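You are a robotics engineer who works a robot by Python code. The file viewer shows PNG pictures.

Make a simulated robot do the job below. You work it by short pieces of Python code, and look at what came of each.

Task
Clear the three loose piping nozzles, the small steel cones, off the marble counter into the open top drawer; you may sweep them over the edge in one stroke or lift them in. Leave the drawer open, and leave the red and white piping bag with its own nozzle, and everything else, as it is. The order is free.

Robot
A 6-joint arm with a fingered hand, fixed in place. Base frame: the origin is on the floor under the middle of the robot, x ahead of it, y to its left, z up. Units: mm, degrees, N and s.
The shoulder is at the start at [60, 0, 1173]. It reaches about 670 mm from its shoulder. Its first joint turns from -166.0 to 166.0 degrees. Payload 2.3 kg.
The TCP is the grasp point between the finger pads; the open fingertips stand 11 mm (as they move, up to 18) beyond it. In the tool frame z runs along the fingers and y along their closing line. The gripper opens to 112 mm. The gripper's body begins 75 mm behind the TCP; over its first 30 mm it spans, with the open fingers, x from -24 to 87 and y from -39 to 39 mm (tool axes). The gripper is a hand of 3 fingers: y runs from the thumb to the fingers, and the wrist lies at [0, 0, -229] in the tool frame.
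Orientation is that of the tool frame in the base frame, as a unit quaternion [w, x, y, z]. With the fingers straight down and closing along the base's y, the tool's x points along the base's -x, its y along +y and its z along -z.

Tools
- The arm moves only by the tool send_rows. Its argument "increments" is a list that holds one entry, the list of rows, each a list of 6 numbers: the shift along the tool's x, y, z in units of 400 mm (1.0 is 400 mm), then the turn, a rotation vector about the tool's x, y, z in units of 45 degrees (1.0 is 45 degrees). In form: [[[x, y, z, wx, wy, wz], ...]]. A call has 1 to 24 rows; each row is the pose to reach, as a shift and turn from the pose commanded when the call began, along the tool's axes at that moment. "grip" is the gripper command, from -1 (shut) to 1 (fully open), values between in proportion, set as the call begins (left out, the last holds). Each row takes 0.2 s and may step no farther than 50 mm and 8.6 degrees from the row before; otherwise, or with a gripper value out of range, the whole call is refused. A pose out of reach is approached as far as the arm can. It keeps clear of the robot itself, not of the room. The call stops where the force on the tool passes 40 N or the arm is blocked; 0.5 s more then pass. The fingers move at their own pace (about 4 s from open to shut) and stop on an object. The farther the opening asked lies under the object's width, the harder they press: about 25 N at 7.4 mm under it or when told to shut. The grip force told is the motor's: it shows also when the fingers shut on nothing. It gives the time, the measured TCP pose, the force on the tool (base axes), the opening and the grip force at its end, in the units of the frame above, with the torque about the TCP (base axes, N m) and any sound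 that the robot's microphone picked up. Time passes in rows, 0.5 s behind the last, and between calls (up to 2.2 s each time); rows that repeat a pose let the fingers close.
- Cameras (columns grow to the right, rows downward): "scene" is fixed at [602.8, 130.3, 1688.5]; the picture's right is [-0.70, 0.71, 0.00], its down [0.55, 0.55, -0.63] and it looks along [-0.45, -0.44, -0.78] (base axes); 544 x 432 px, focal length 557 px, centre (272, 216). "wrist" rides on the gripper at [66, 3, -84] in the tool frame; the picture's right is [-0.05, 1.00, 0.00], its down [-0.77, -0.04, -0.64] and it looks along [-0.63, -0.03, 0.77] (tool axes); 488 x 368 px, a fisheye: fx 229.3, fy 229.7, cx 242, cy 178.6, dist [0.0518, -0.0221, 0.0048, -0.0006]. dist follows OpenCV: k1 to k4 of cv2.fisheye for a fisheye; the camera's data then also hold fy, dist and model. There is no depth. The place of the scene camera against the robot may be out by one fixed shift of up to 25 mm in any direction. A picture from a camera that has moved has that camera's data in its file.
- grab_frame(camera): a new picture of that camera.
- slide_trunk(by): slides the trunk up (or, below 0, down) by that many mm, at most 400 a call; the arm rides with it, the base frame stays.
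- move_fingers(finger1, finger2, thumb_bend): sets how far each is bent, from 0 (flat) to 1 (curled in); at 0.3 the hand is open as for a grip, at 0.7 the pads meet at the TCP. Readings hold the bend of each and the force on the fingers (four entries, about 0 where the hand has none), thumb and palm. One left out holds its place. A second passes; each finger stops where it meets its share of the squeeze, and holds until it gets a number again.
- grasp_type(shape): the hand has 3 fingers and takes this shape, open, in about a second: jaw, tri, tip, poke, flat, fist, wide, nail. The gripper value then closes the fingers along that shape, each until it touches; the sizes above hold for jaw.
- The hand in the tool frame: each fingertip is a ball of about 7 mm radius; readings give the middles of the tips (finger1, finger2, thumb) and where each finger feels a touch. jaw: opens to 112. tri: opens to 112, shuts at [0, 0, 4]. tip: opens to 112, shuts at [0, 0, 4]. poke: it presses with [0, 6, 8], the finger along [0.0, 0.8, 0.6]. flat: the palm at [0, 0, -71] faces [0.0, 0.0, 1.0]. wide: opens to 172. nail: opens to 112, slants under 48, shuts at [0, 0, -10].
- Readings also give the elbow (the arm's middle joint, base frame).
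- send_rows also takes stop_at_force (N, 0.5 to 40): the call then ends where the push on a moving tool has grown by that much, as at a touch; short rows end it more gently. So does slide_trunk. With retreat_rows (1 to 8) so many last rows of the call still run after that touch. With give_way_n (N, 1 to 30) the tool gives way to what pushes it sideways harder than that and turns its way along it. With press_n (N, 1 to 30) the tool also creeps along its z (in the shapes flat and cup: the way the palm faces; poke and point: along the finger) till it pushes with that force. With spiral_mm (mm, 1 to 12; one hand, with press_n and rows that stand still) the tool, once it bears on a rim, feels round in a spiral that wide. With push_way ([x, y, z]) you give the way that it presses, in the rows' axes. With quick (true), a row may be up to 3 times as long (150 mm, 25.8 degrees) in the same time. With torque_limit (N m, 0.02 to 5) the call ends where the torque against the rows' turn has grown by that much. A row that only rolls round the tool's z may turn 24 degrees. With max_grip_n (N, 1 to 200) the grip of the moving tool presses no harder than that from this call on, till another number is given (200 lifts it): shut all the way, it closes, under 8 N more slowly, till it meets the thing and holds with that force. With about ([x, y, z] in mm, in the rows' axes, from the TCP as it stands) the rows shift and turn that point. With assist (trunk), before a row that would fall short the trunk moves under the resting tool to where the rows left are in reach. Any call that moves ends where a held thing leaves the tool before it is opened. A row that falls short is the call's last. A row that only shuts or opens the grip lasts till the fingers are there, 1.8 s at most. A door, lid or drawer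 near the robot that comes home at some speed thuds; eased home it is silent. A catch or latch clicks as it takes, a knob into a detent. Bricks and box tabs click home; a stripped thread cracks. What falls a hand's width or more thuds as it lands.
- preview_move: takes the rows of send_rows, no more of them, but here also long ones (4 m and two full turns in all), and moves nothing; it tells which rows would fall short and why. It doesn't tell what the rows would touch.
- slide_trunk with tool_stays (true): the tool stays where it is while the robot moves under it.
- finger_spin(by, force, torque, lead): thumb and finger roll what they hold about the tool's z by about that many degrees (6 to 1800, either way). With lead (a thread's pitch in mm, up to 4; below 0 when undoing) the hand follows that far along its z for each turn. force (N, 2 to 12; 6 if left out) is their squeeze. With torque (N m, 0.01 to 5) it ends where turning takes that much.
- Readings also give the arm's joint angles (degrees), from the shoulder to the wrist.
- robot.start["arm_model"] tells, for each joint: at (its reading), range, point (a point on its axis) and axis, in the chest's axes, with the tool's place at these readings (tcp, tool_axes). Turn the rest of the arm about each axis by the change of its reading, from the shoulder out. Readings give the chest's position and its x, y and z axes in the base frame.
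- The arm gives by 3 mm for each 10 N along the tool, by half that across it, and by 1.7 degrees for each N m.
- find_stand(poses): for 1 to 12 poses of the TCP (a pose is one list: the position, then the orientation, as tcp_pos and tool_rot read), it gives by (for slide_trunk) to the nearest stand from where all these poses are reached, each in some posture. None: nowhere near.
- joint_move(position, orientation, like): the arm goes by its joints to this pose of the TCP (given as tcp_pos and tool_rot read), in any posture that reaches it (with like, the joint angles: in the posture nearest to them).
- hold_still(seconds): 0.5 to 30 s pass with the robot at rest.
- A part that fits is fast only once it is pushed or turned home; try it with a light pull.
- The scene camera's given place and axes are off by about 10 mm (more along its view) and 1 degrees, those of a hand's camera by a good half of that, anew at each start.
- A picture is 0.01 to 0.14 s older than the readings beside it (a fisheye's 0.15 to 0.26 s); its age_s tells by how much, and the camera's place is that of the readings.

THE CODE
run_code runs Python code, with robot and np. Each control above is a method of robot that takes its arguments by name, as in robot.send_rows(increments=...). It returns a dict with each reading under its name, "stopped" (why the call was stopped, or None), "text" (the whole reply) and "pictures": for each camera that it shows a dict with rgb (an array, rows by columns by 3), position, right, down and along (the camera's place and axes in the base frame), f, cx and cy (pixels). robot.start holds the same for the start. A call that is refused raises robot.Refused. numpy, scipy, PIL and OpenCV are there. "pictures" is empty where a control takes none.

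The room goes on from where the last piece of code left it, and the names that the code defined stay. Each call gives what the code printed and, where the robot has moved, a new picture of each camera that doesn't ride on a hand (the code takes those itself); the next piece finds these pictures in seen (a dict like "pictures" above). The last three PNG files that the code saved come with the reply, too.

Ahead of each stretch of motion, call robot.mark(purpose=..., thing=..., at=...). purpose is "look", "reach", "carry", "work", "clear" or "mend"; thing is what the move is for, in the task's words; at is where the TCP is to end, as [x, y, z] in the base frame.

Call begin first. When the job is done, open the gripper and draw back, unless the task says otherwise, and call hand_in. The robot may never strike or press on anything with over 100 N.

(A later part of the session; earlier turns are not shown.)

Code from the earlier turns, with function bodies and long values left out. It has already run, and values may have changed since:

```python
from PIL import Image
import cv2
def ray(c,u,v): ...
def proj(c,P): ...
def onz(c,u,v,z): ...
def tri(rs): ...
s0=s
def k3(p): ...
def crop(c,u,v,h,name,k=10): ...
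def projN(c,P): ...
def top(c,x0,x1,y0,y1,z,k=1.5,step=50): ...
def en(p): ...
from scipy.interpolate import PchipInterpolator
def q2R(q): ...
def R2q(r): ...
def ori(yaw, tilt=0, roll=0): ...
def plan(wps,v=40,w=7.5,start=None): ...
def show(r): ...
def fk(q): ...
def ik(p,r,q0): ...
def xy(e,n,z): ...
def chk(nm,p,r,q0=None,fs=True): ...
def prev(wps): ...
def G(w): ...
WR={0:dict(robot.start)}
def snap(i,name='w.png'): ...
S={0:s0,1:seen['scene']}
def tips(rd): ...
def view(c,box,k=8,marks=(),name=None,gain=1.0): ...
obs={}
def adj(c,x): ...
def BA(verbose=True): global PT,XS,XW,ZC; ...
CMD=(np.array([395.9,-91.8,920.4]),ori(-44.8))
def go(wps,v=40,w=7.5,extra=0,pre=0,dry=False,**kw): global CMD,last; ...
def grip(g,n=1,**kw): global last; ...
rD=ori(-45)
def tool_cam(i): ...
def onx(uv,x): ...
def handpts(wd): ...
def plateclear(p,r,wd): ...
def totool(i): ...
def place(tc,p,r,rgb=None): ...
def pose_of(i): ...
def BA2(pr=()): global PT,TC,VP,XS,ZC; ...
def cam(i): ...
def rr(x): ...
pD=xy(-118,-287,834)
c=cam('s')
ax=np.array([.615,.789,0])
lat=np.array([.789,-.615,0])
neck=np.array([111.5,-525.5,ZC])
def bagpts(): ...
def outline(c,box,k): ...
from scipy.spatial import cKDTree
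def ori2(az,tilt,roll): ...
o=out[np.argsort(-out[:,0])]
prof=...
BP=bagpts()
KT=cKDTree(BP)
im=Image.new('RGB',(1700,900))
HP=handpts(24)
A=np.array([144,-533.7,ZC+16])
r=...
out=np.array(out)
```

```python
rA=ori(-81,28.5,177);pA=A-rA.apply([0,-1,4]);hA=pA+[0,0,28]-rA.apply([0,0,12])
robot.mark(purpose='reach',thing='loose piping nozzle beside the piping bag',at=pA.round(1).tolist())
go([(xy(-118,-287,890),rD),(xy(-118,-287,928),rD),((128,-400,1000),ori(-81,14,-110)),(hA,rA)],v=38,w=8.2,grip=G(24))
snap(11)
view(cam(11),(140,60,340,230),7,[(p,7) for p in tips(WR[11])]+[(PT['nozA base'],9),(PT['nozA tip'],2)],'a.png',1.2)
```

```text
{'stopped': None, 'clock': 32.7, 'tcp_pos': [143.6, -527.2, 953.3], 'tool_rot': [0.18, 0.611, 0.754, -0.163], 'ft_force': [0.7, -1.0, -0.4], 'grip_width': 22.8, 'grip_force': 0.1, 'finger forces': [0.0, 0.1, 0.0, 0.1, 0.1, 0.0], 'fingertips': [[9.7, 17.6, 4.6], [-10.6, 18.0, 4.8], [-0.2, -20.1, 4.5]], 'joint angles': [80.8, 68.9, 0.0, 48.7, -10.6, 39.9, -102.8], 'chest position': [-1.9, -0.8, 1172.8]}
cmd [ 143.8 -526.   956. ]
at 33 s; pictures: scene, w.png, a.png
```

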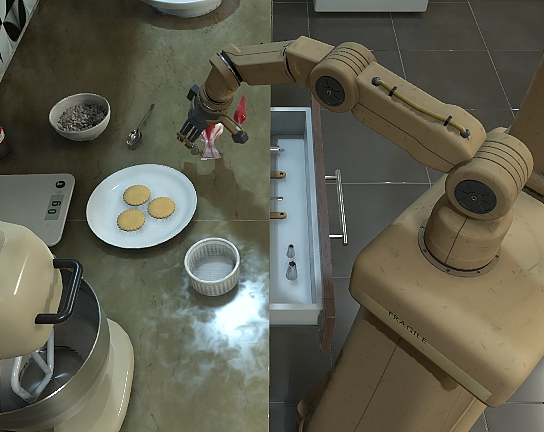

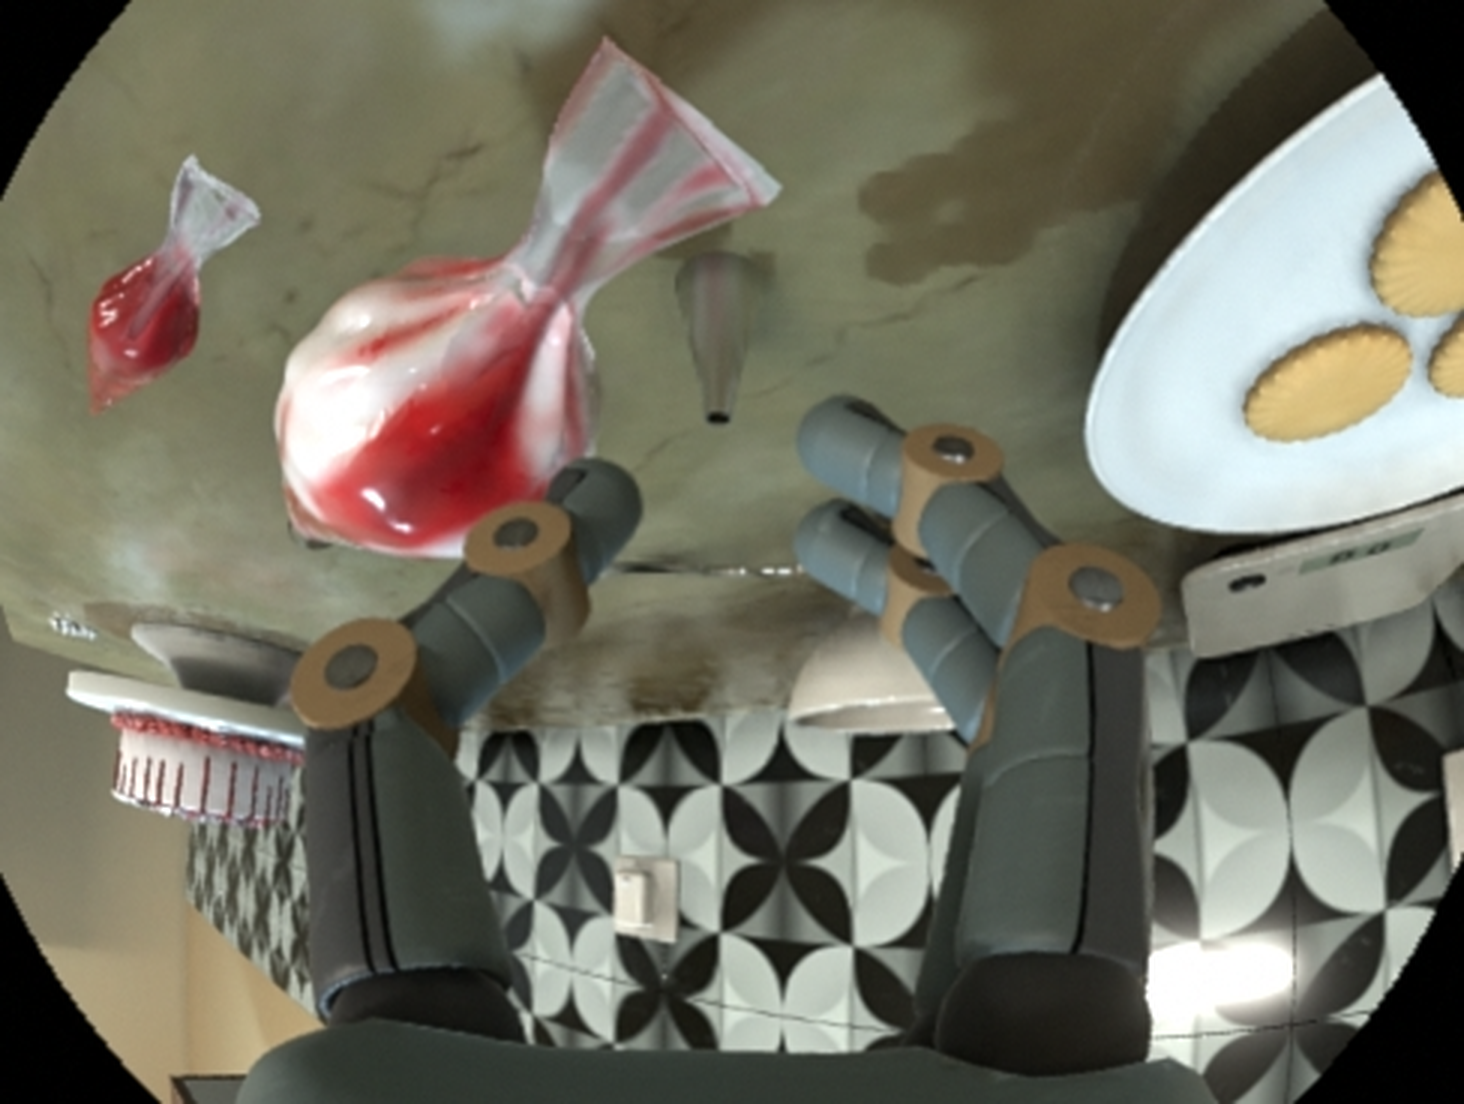

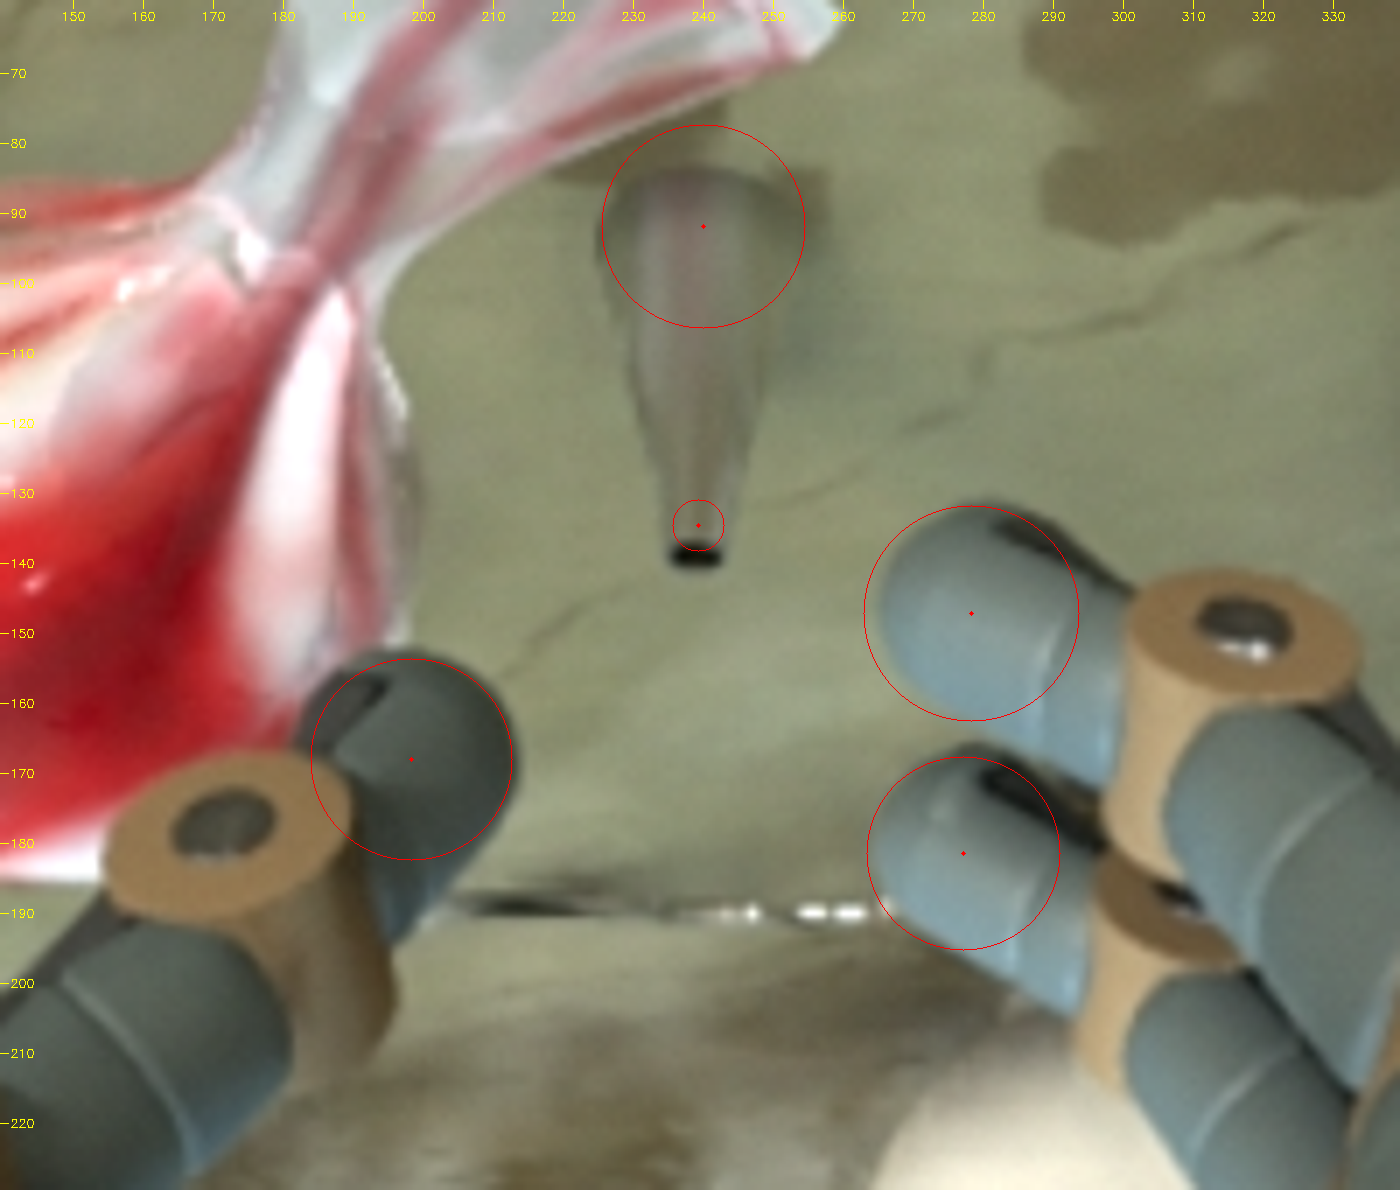

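```python
obs['nozA tip'][11]=(239,139);obs['nozA base'][11]=(239.3,92.5)
obs['bag corner'][11]=k3((606,42));obs['bag corner2'][11]=k3((777,192));obs['redtip'][11]=k3((96,413))
obs['nozB tip'][8]=(241,167.5)
obs['cookie2'][11]=k3((1328,384));obs['cookie3'][8]=k3((1273,509));obs['cookie2'][8]=k3((1389,684))
BA2(['nozA base','nozA tip','bag corner','bag corner2','redtip','cookie2'])
print(VP[11][0],CMD[0],np.degrees((CMD[1].inv()*VP[11][1]).as_rotvec()))
outline(cam(11),(80,0,280,200),5).save('a.png')
```

```text
scene [ 15.7  -3.5 -19.7  -0.6  -0.3  -0.3] wrist [ 1.1  1.   2.2  0.  -0.1 -0.2] z 897.5 +- 1.3 cost 122.6
nozA base [ 143.9 -533.6  897.5] {'s': [-0.1, 0.7], 0: [0.6, -0.0], 11: [-0.0, 1.6]}
nozA tip [ 144.  -533.6  930. ] {'s': [0.0, -0.1], 0: [0.0, 0.1], 11: [-0.5, -0.2]}
bag corner [ 119.5 -481.9  899.1] {'s': [-0.1, -0.2], 0: [0.8, -0.3], 11: [0.1, 0.3]}
bag corner2 [ 150.3 -506.8  899. ] {'s': [0.2, -0.1], 0: [-0.4, -0.3], 11: [0.6, -0.1]}
redtip [ -44.9 -590.1  901.6] {'s': [-0.0, -0.1], 0: [-0.2, 0.2], 11: [-0.4, -0.9]}
cookie2 [ 285.4 -460.   906.5] {'s': [0.0, -0.2], 0: [-0.9, -0.0], 7: [-0.3, -0.2], 11: [39.7, -46.9], 8: [0.6, -0.8]}
[ 143.7 -524.4  953.1] [ 143.8 -526.   956. ] [-0.   0.4 -0.1]
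at 33 s; pictures: a.png
```

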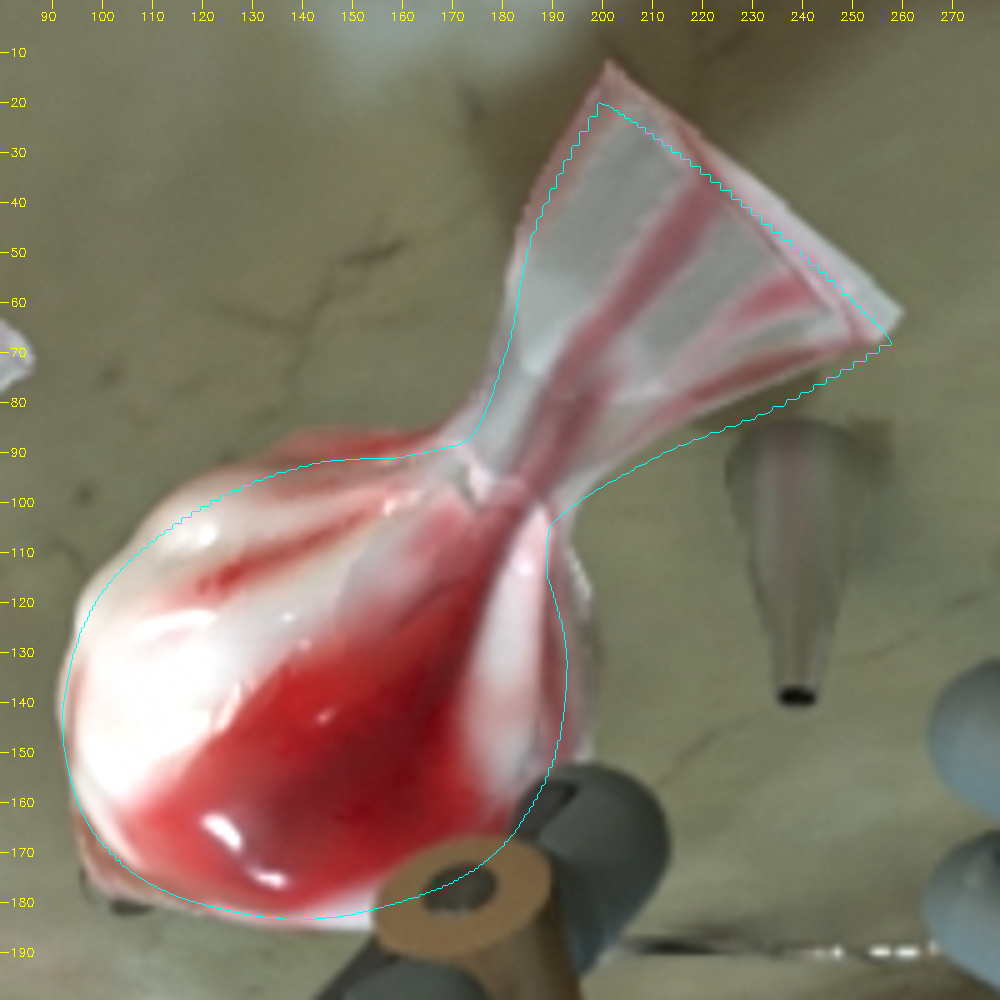

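```python
obs['cookie1'][11]=obs['cookie2'].pop(11)
BA2(['nozA base','nozA tip','cookie1'])
off=CMD[0]-VP[11][0];print('cmd-actual',off)
A=np.r_[PT['nozA base'][:2],ZC+16]
pA=A-rA.apply([0,-1,4])-0.5*np.array([.156,-.988,0])
P=rA.apply(handpts(23))+pA;print('room',KT.query(P)[0].min(),P[:,2].min()-ZC)
assert np.linalg.norm(off)<4
pAc=pA+off
robot.mark(purpose='reach',thing='loose piping nozzle beside the piping bag',at=pA.round(1).tolist())
go([(pAc,rA)],v=13)
snap(12)
view(cam(12),(140,80,340,250),7,[(p,7) for p in tips(WR[12])]+[(PT['nozA base'],9),(PT['nozA tip'],2)],'a.png',1.2)
```

```text
scene [ 15.2  -2.1 -18.9  -0.5  -0.3  -0.4] wrist [ 1.4  0.9  2.4 -0.  -0.2 -0.1] z 897.8 +- 1.2 cost 49.8
nozA base [ 143.9 -534.   897.8] {'s': [-0.1, 0.5], 0: [0.4, -0.1], 11: [0.1, 0.8]}
nozA tip [ 143.9 -534.   930.4] {'s': [0.0, -0.4], 0: [-0.2, 0.1], 11: [-0.2, -0.4]}
cookie1 [ 300.4 -515.5  907.4] {'s': [0.1, 0.3], 0: [-0.1, 0.1], 7: [-0.1, 0.3], 11: [-0.3, 0.5]}
cmd-actual [0.1 0.1 3.2]
room 4.051445935371344 3.1811927448973165
{'stopped': None, 'clock': 33.9, 'tcp_pos': [144.8, -531.2, 918.7], 'tool_rot': [0.18, 0.612, 0.752, -0.162], 'ft_force': [0.1, 0.4, 0.5], 'grip_width': 22.8, 'grip_force': 0.1, 'finger forces': [0.0, 0.0, 0.0, 0.0, 0.0, 0.1], 'fingertips': [[9.7, 17.6, 4.6], [-10.6, 18.0, 4.8], [-0.2, -20.1, 4.5]], 'joint angles': [80.6, 77.1, 0.0, 41.5, -10.5, 38.7, -102.0], 'chest position': [-1.9, -0.8, 1172.8]}
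cmd [ 144.6 -531.3  920.5]
at 34 s; pictures: scene, w.png, a.png
```

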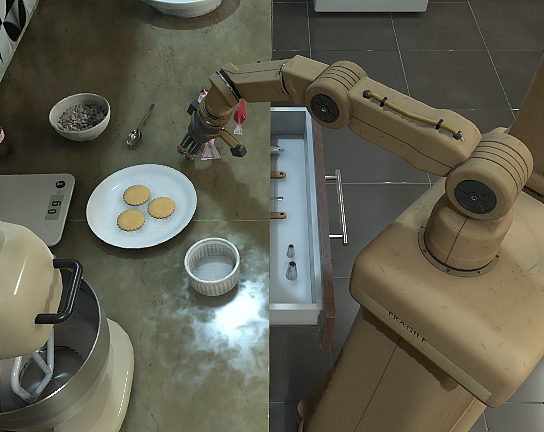

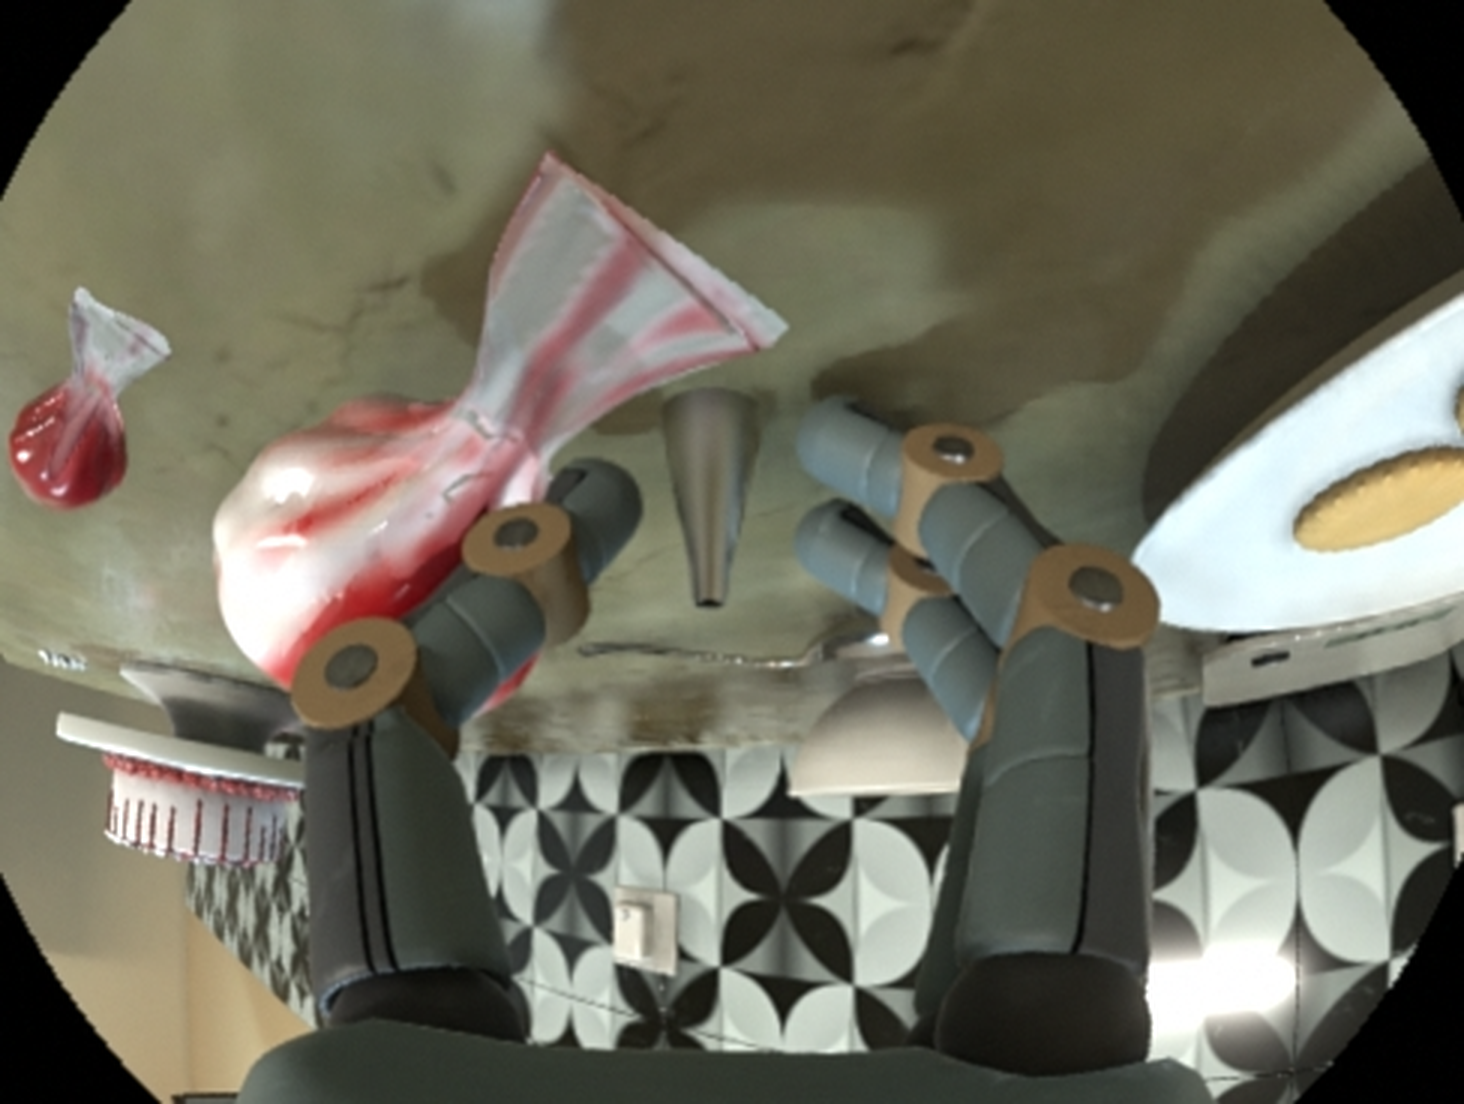

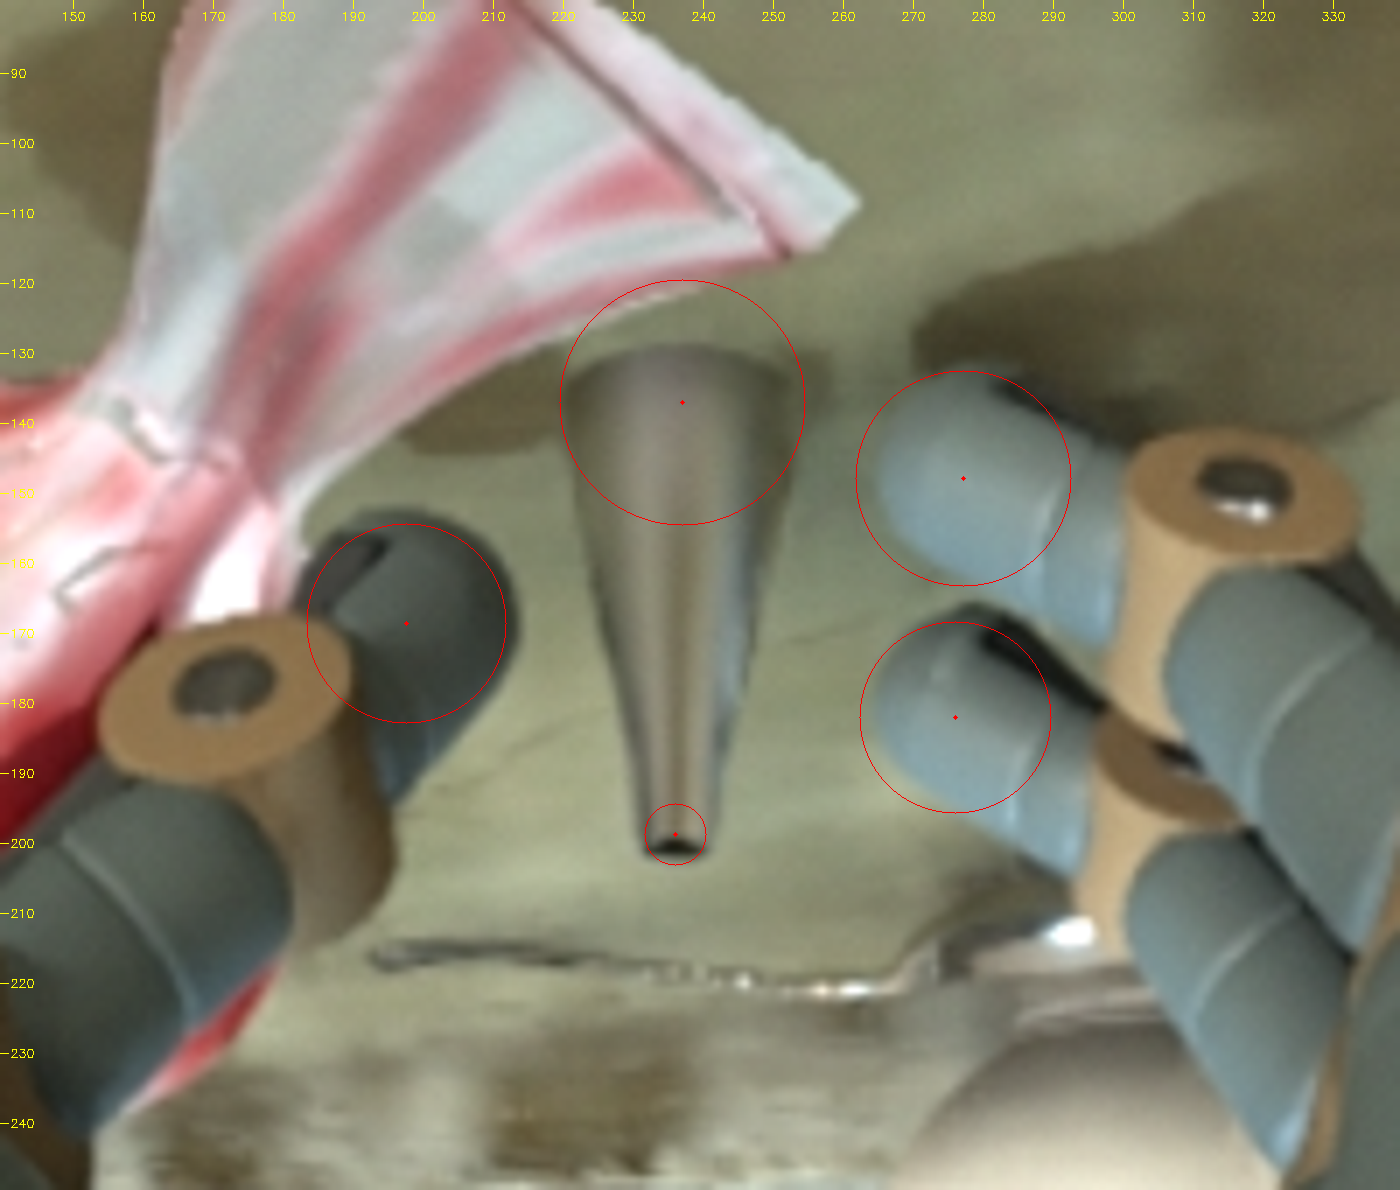

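```python
grip(-1,max_grip_n=5)
snap(13)
```

```text
{'stopped': None, 'clock': 35.3, 'tcp_pos': [145.6, -529.9, 919.7], 'tool_rot': [0.181, 0.612, 0.753, -0.162], 'ft_force': [-0.2, 0.3, 0.9], 'grip_width': 3.4, 'grip_force': 3.4, 'finger forces': [3.9, 1.4, 0.0, 0.0, 4.5, 0.1], 'fingertips': [[10.0, 9.0, 5.3], [-10.1, 6.9, 3.1], [0.5, -11.1, 2.9]], 'joint angles': [80.6, 76.9, 0.0, 41.7, -10.4, 38.7, -102.1], 'chest position': [-1.9, -0.5, 1172.9]}
touch: [[7.5, 5.7, 8.1], [-5.4, 4.5, 2.3], [0.3, -4.7, 5.1]]
at 35 s; pictures: scene, w.png
```

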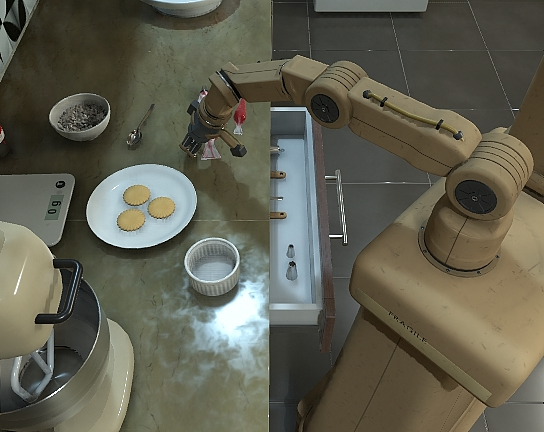

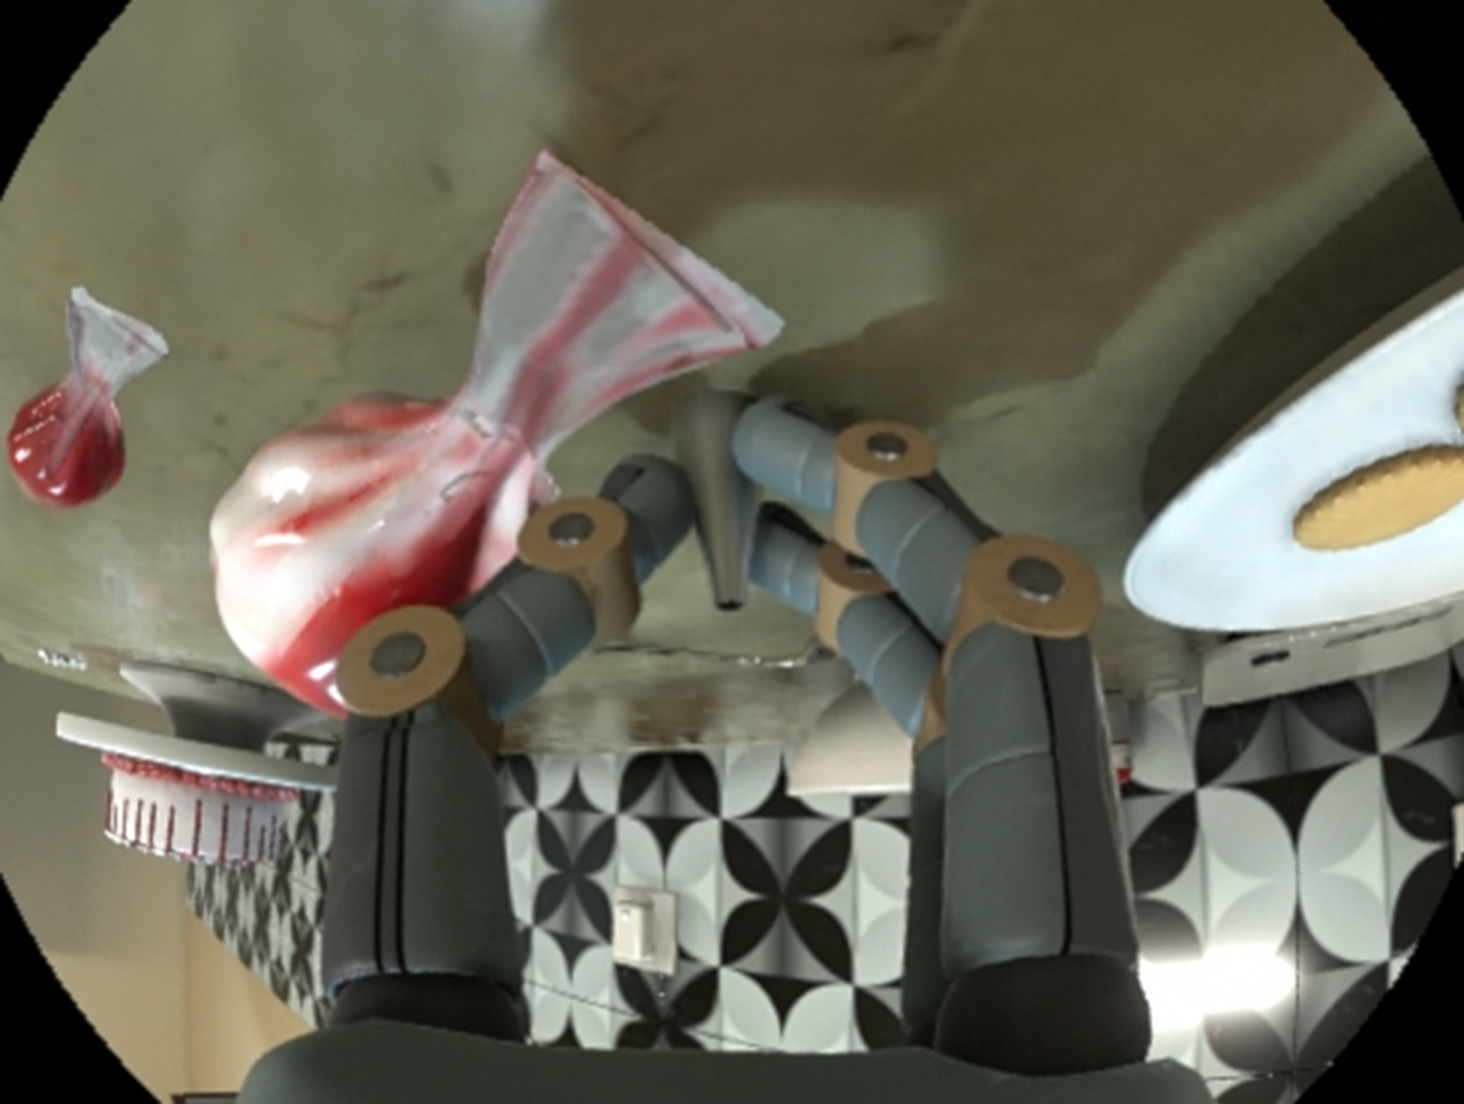

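```python
rD2=ori(135);pD=xy(-165,-284,818)
robot.mark(purpose='carry',thing='third piping nozzle into the open top drawer',at=pD.round(1).tolist())
r=go([(pAc+[0,4,38],rA),((120,-430,985),ori(-63,14,180)),(xy(-166,-287,942),rD2),(xy(-165,-284,890),rD2),(pD,rD2)],v=30)
snap(14)
```

```text
{'stopped': None, 'clock': 38.8, 'tcp_pos': [85.1, -315.9, 817.4], 'tool_rot': [-0.002, 0.384, 0.924, 0.001], 'ft_force': [-0.2, -0.4, -0.1], 'grip_width': 2.7, 'grip_force': 4.9, 'finger forces': [2.8, 2.8, 0.0, 0.0, 3.8, 0.1], 'fingertips': [[10.4, 5.2, 4.0], [-10.7, 5.9, 3.4], [0.0, -8.7, 2.7]], 'joint angles': [85.3, 66.4, 0.0, 95.1, -6.3, 21.6, -134.8], 'chest position': [-2.0, -0.5, 1172.8]}
touch: [[4.3, 3.7, 6.3], [-4.9, 3.7, 5.3], [0.4, -4.5, 4.6]]
cmd [  84.1 -317.5  818. ]
at 39 s; pictures: scene, w.png
```

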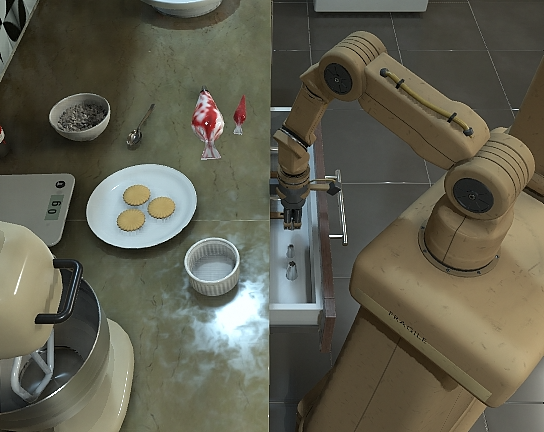

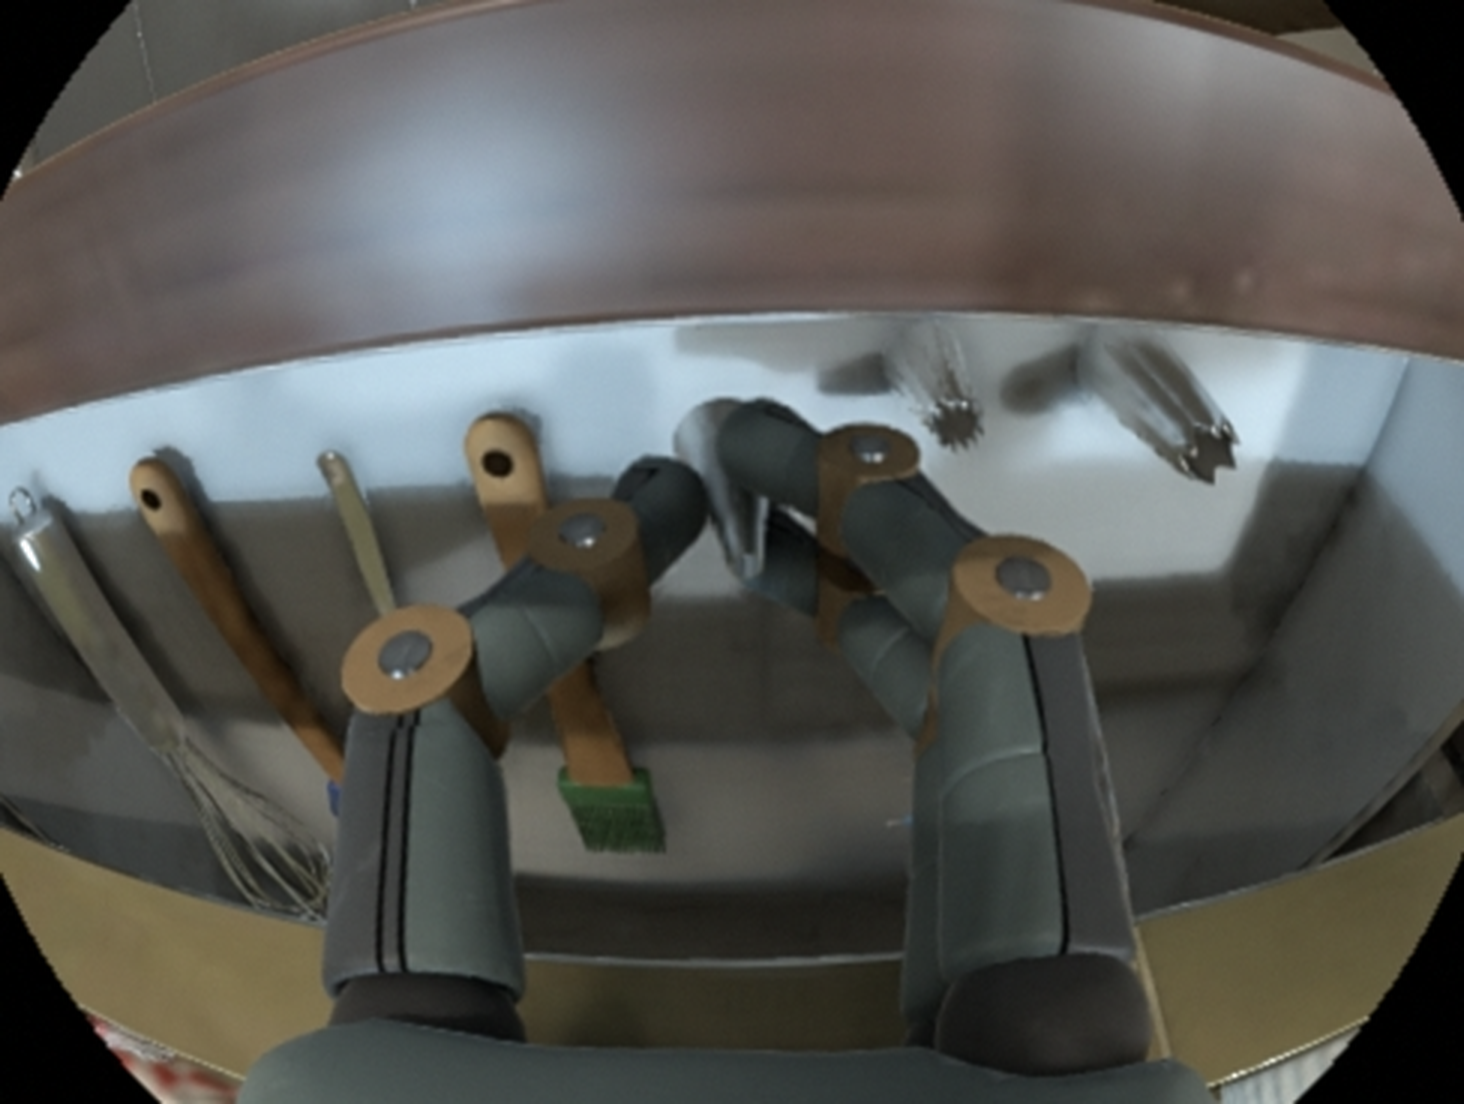

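```python
pE=xy(-165,-284,1060)
robot.mark(purpose='clear',thing='third piping nozzle, let go in the drawer',at=pE.round(1).tolist())
grip(G(30))
go([(pE,rD2)],v=40,grip=1)
snap(15)
S[4]=robot.grab_frame(camera='scene')['pictures']['scene']
Image.fromarray(S[4]['rgb']).resize((1632,1296),Image.LANCZOS).save('s.png')
d=np.abs(S[4]['rgb'].astype(int)-s0['rgb']).clip(0,85)*3
Image.fromarray(d.astype('u1')).resize((1088,864)).save('d.png')
```

```text
{'stopped': None, 'clock': 40.1, 'tcp_pos': [85.0, -316.0, 817.8], 'tool_rot': [-0.002, 0.384, 0.924, 0.001], 'ft_force': [-0.7, -0.4, -0.2], 'grip_width': 29.6, 'grip_force': 0.0, 'finger forces': [0.1, 0.0, 0.0, 0.0, 0.1, 0.0], 'fingertips': [[10.6, 22.8, 6.0], [-9.5, 20.8, 4.1], [-0.3, -22.3, 4.1]], 'joint angles': [85.3, 66.3, 0.0, 95.2, -6.3, 21.6, -134.8], 'chest position': [-2.1, -0.5, 1172.8]}
{'stopped': None, 'clock': 42.3, 'tcp_pos': [83.7, -316.6, 1058.6], 'tool_rot': [-0.002, 0.384, 0.924, 0.0], 'ft_force': [0.2, -0.3, 0.2], 'grip_width': 111.2, 'grip_force': 0.1, 'finger forces': [0.1, 0.0, 0.1, 0.1, 0.1, 0.0], 'fingertips': [[10.6, 62.9, 3.6], [-10.4, 61.2, 3.7], [0.8, -63.0, 3.9]], 'joint angles': [85.2, 24.2, 0.0, 96.4, -19.6, 70.0, -149.2], 'chest position': [-2.1, -0.2, 1172.8]}
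cmd [  84.1 -317.5 1060. ]
at 42 s; pictures: scene, w.png, s.png, d.png
```

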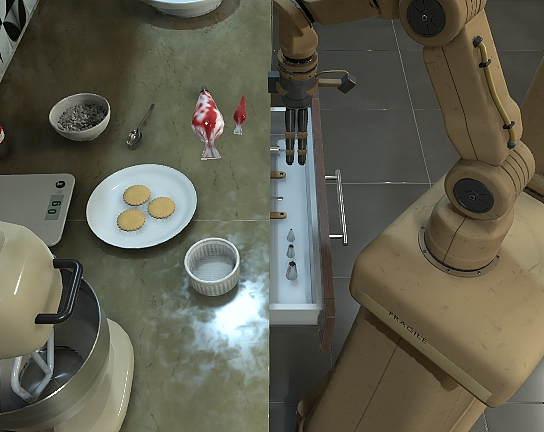

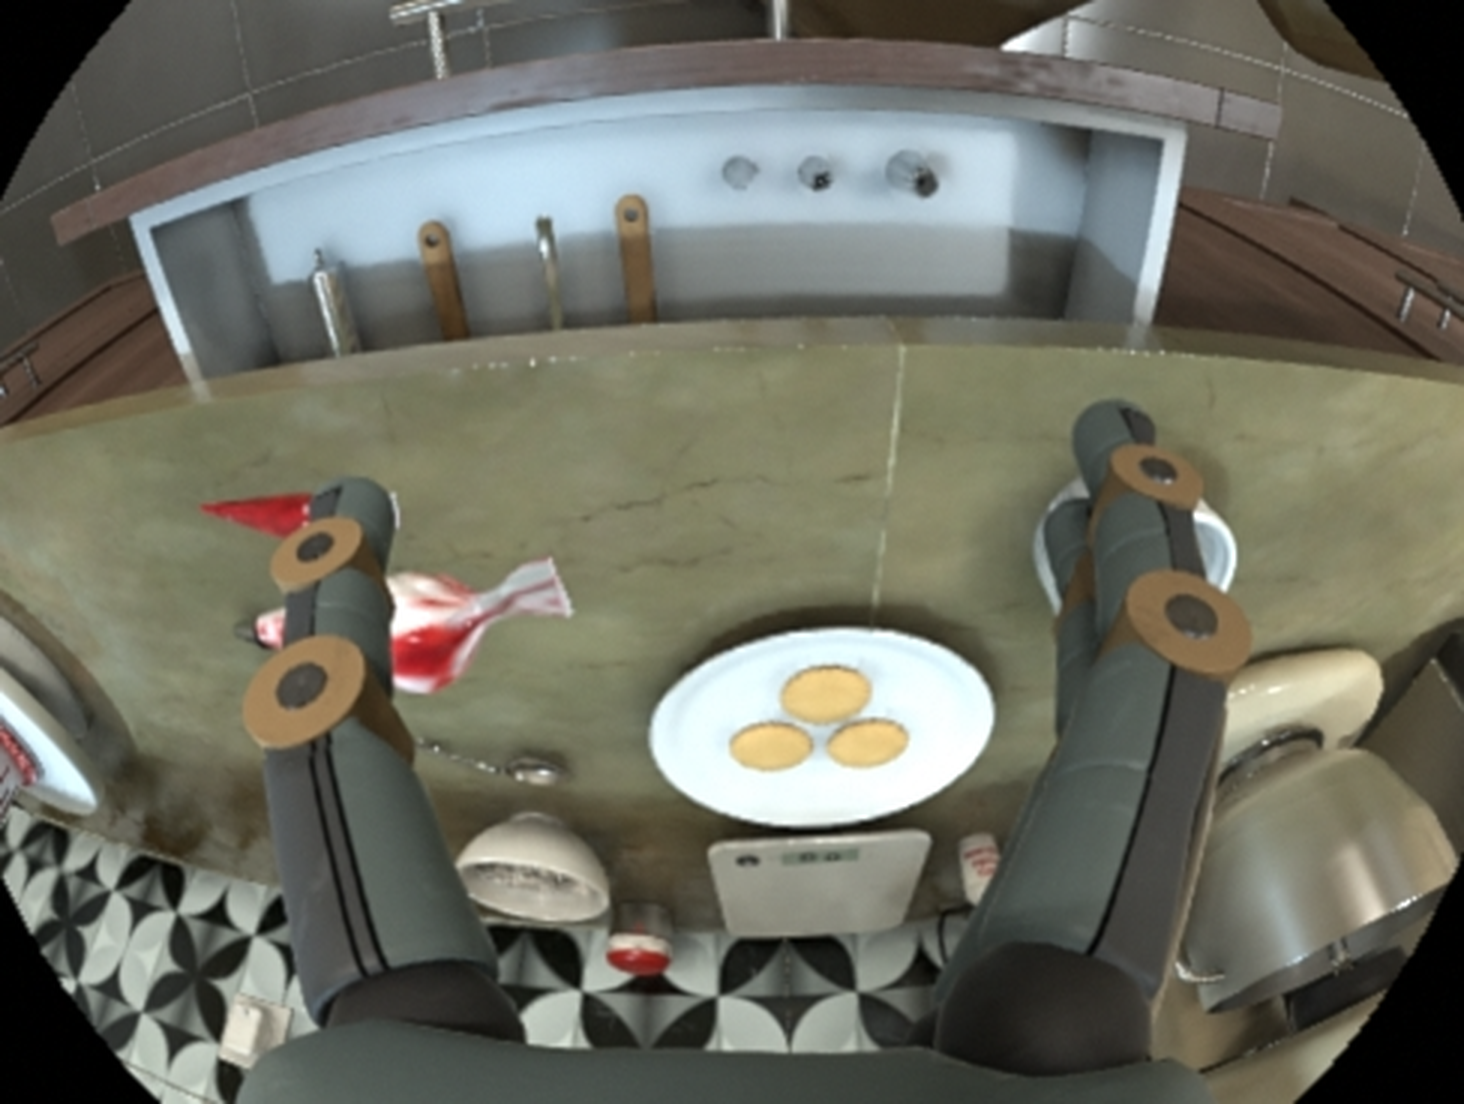

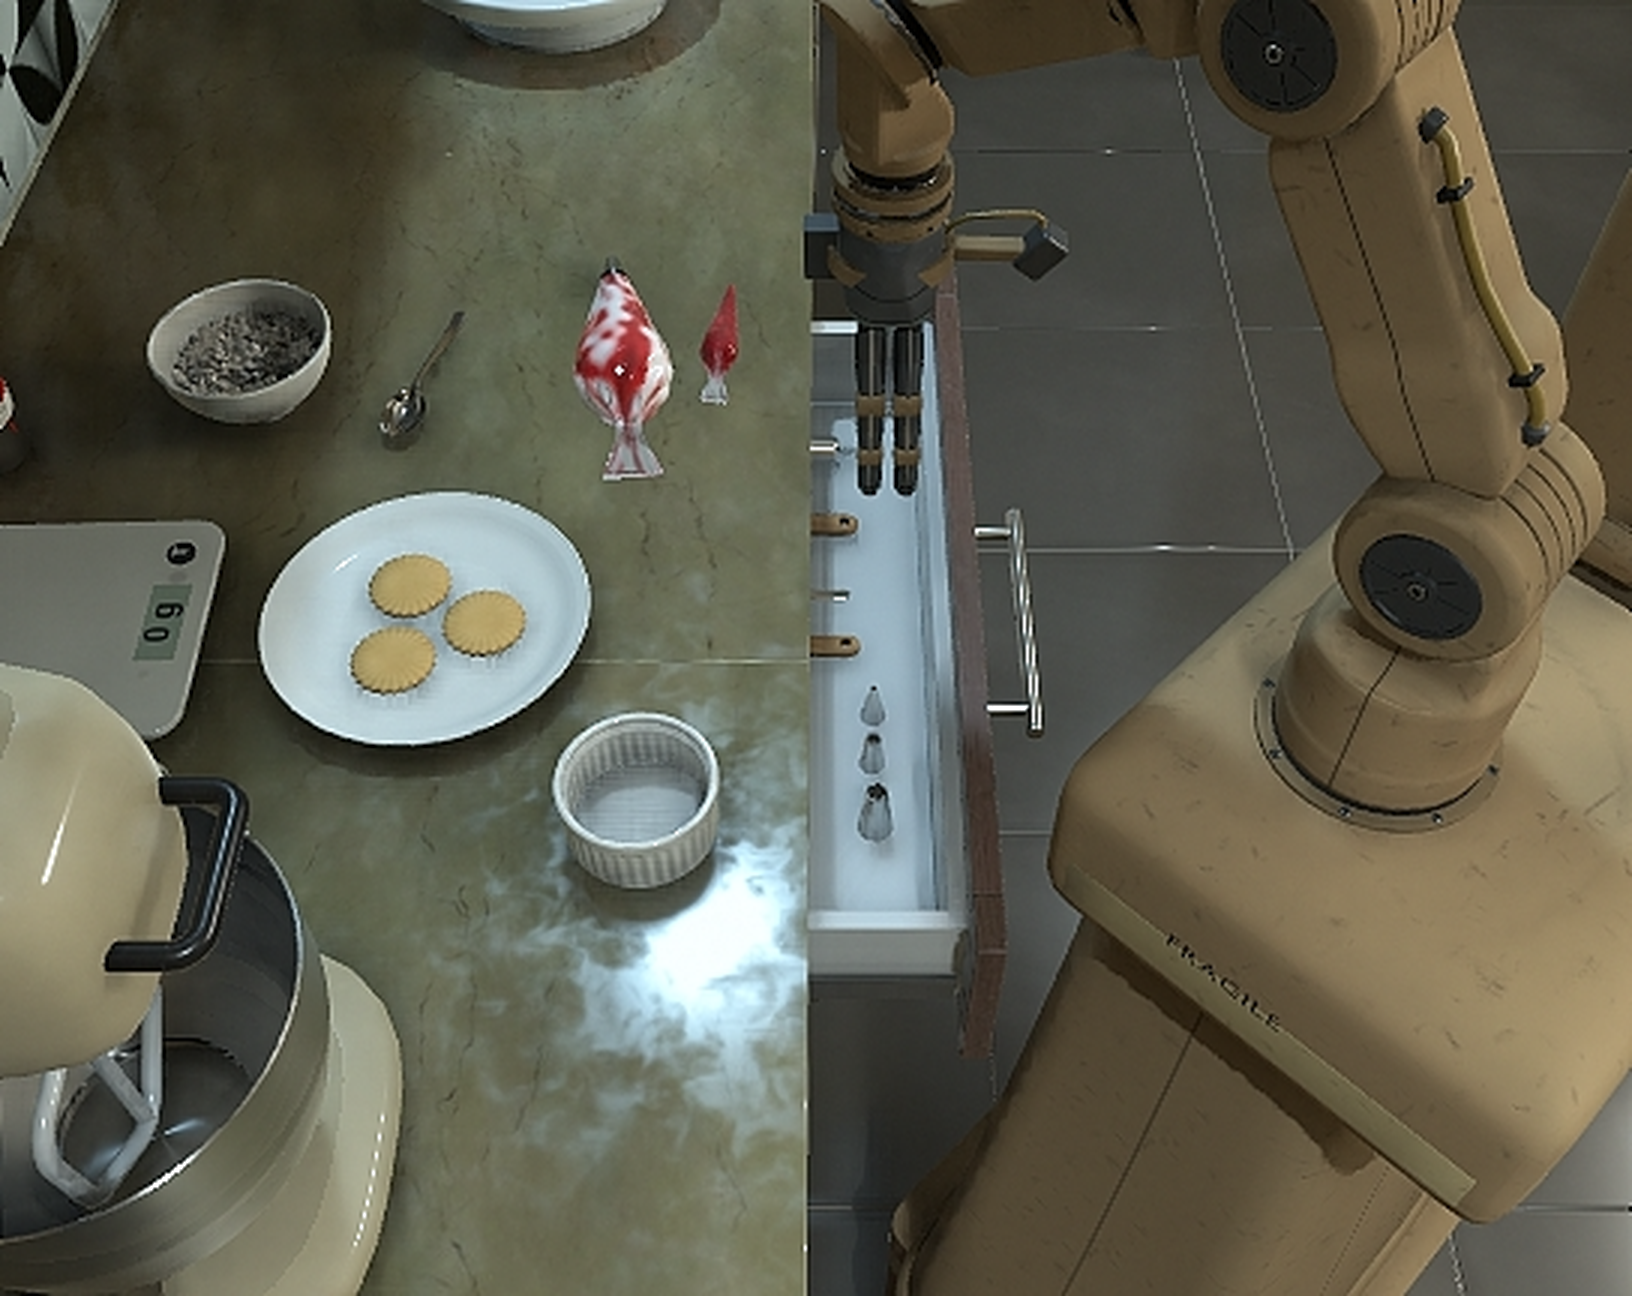

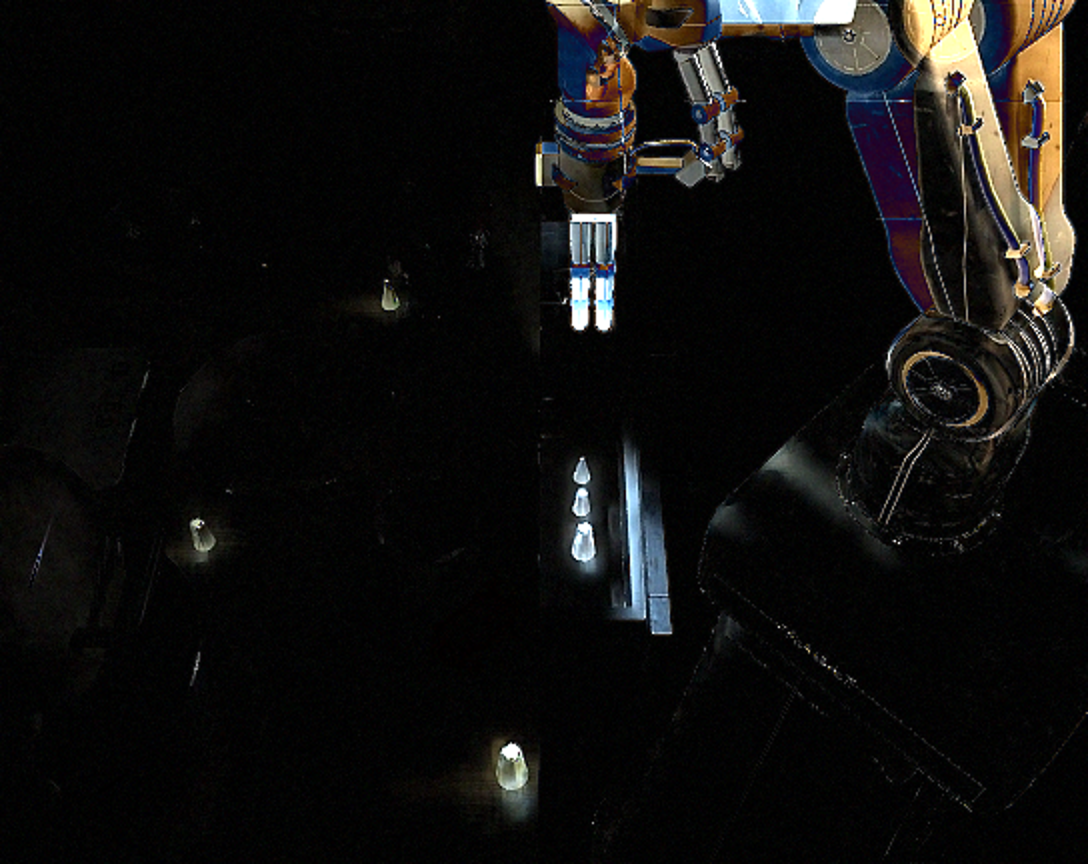

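Request:
hand_in()

```text
Handed in.
```

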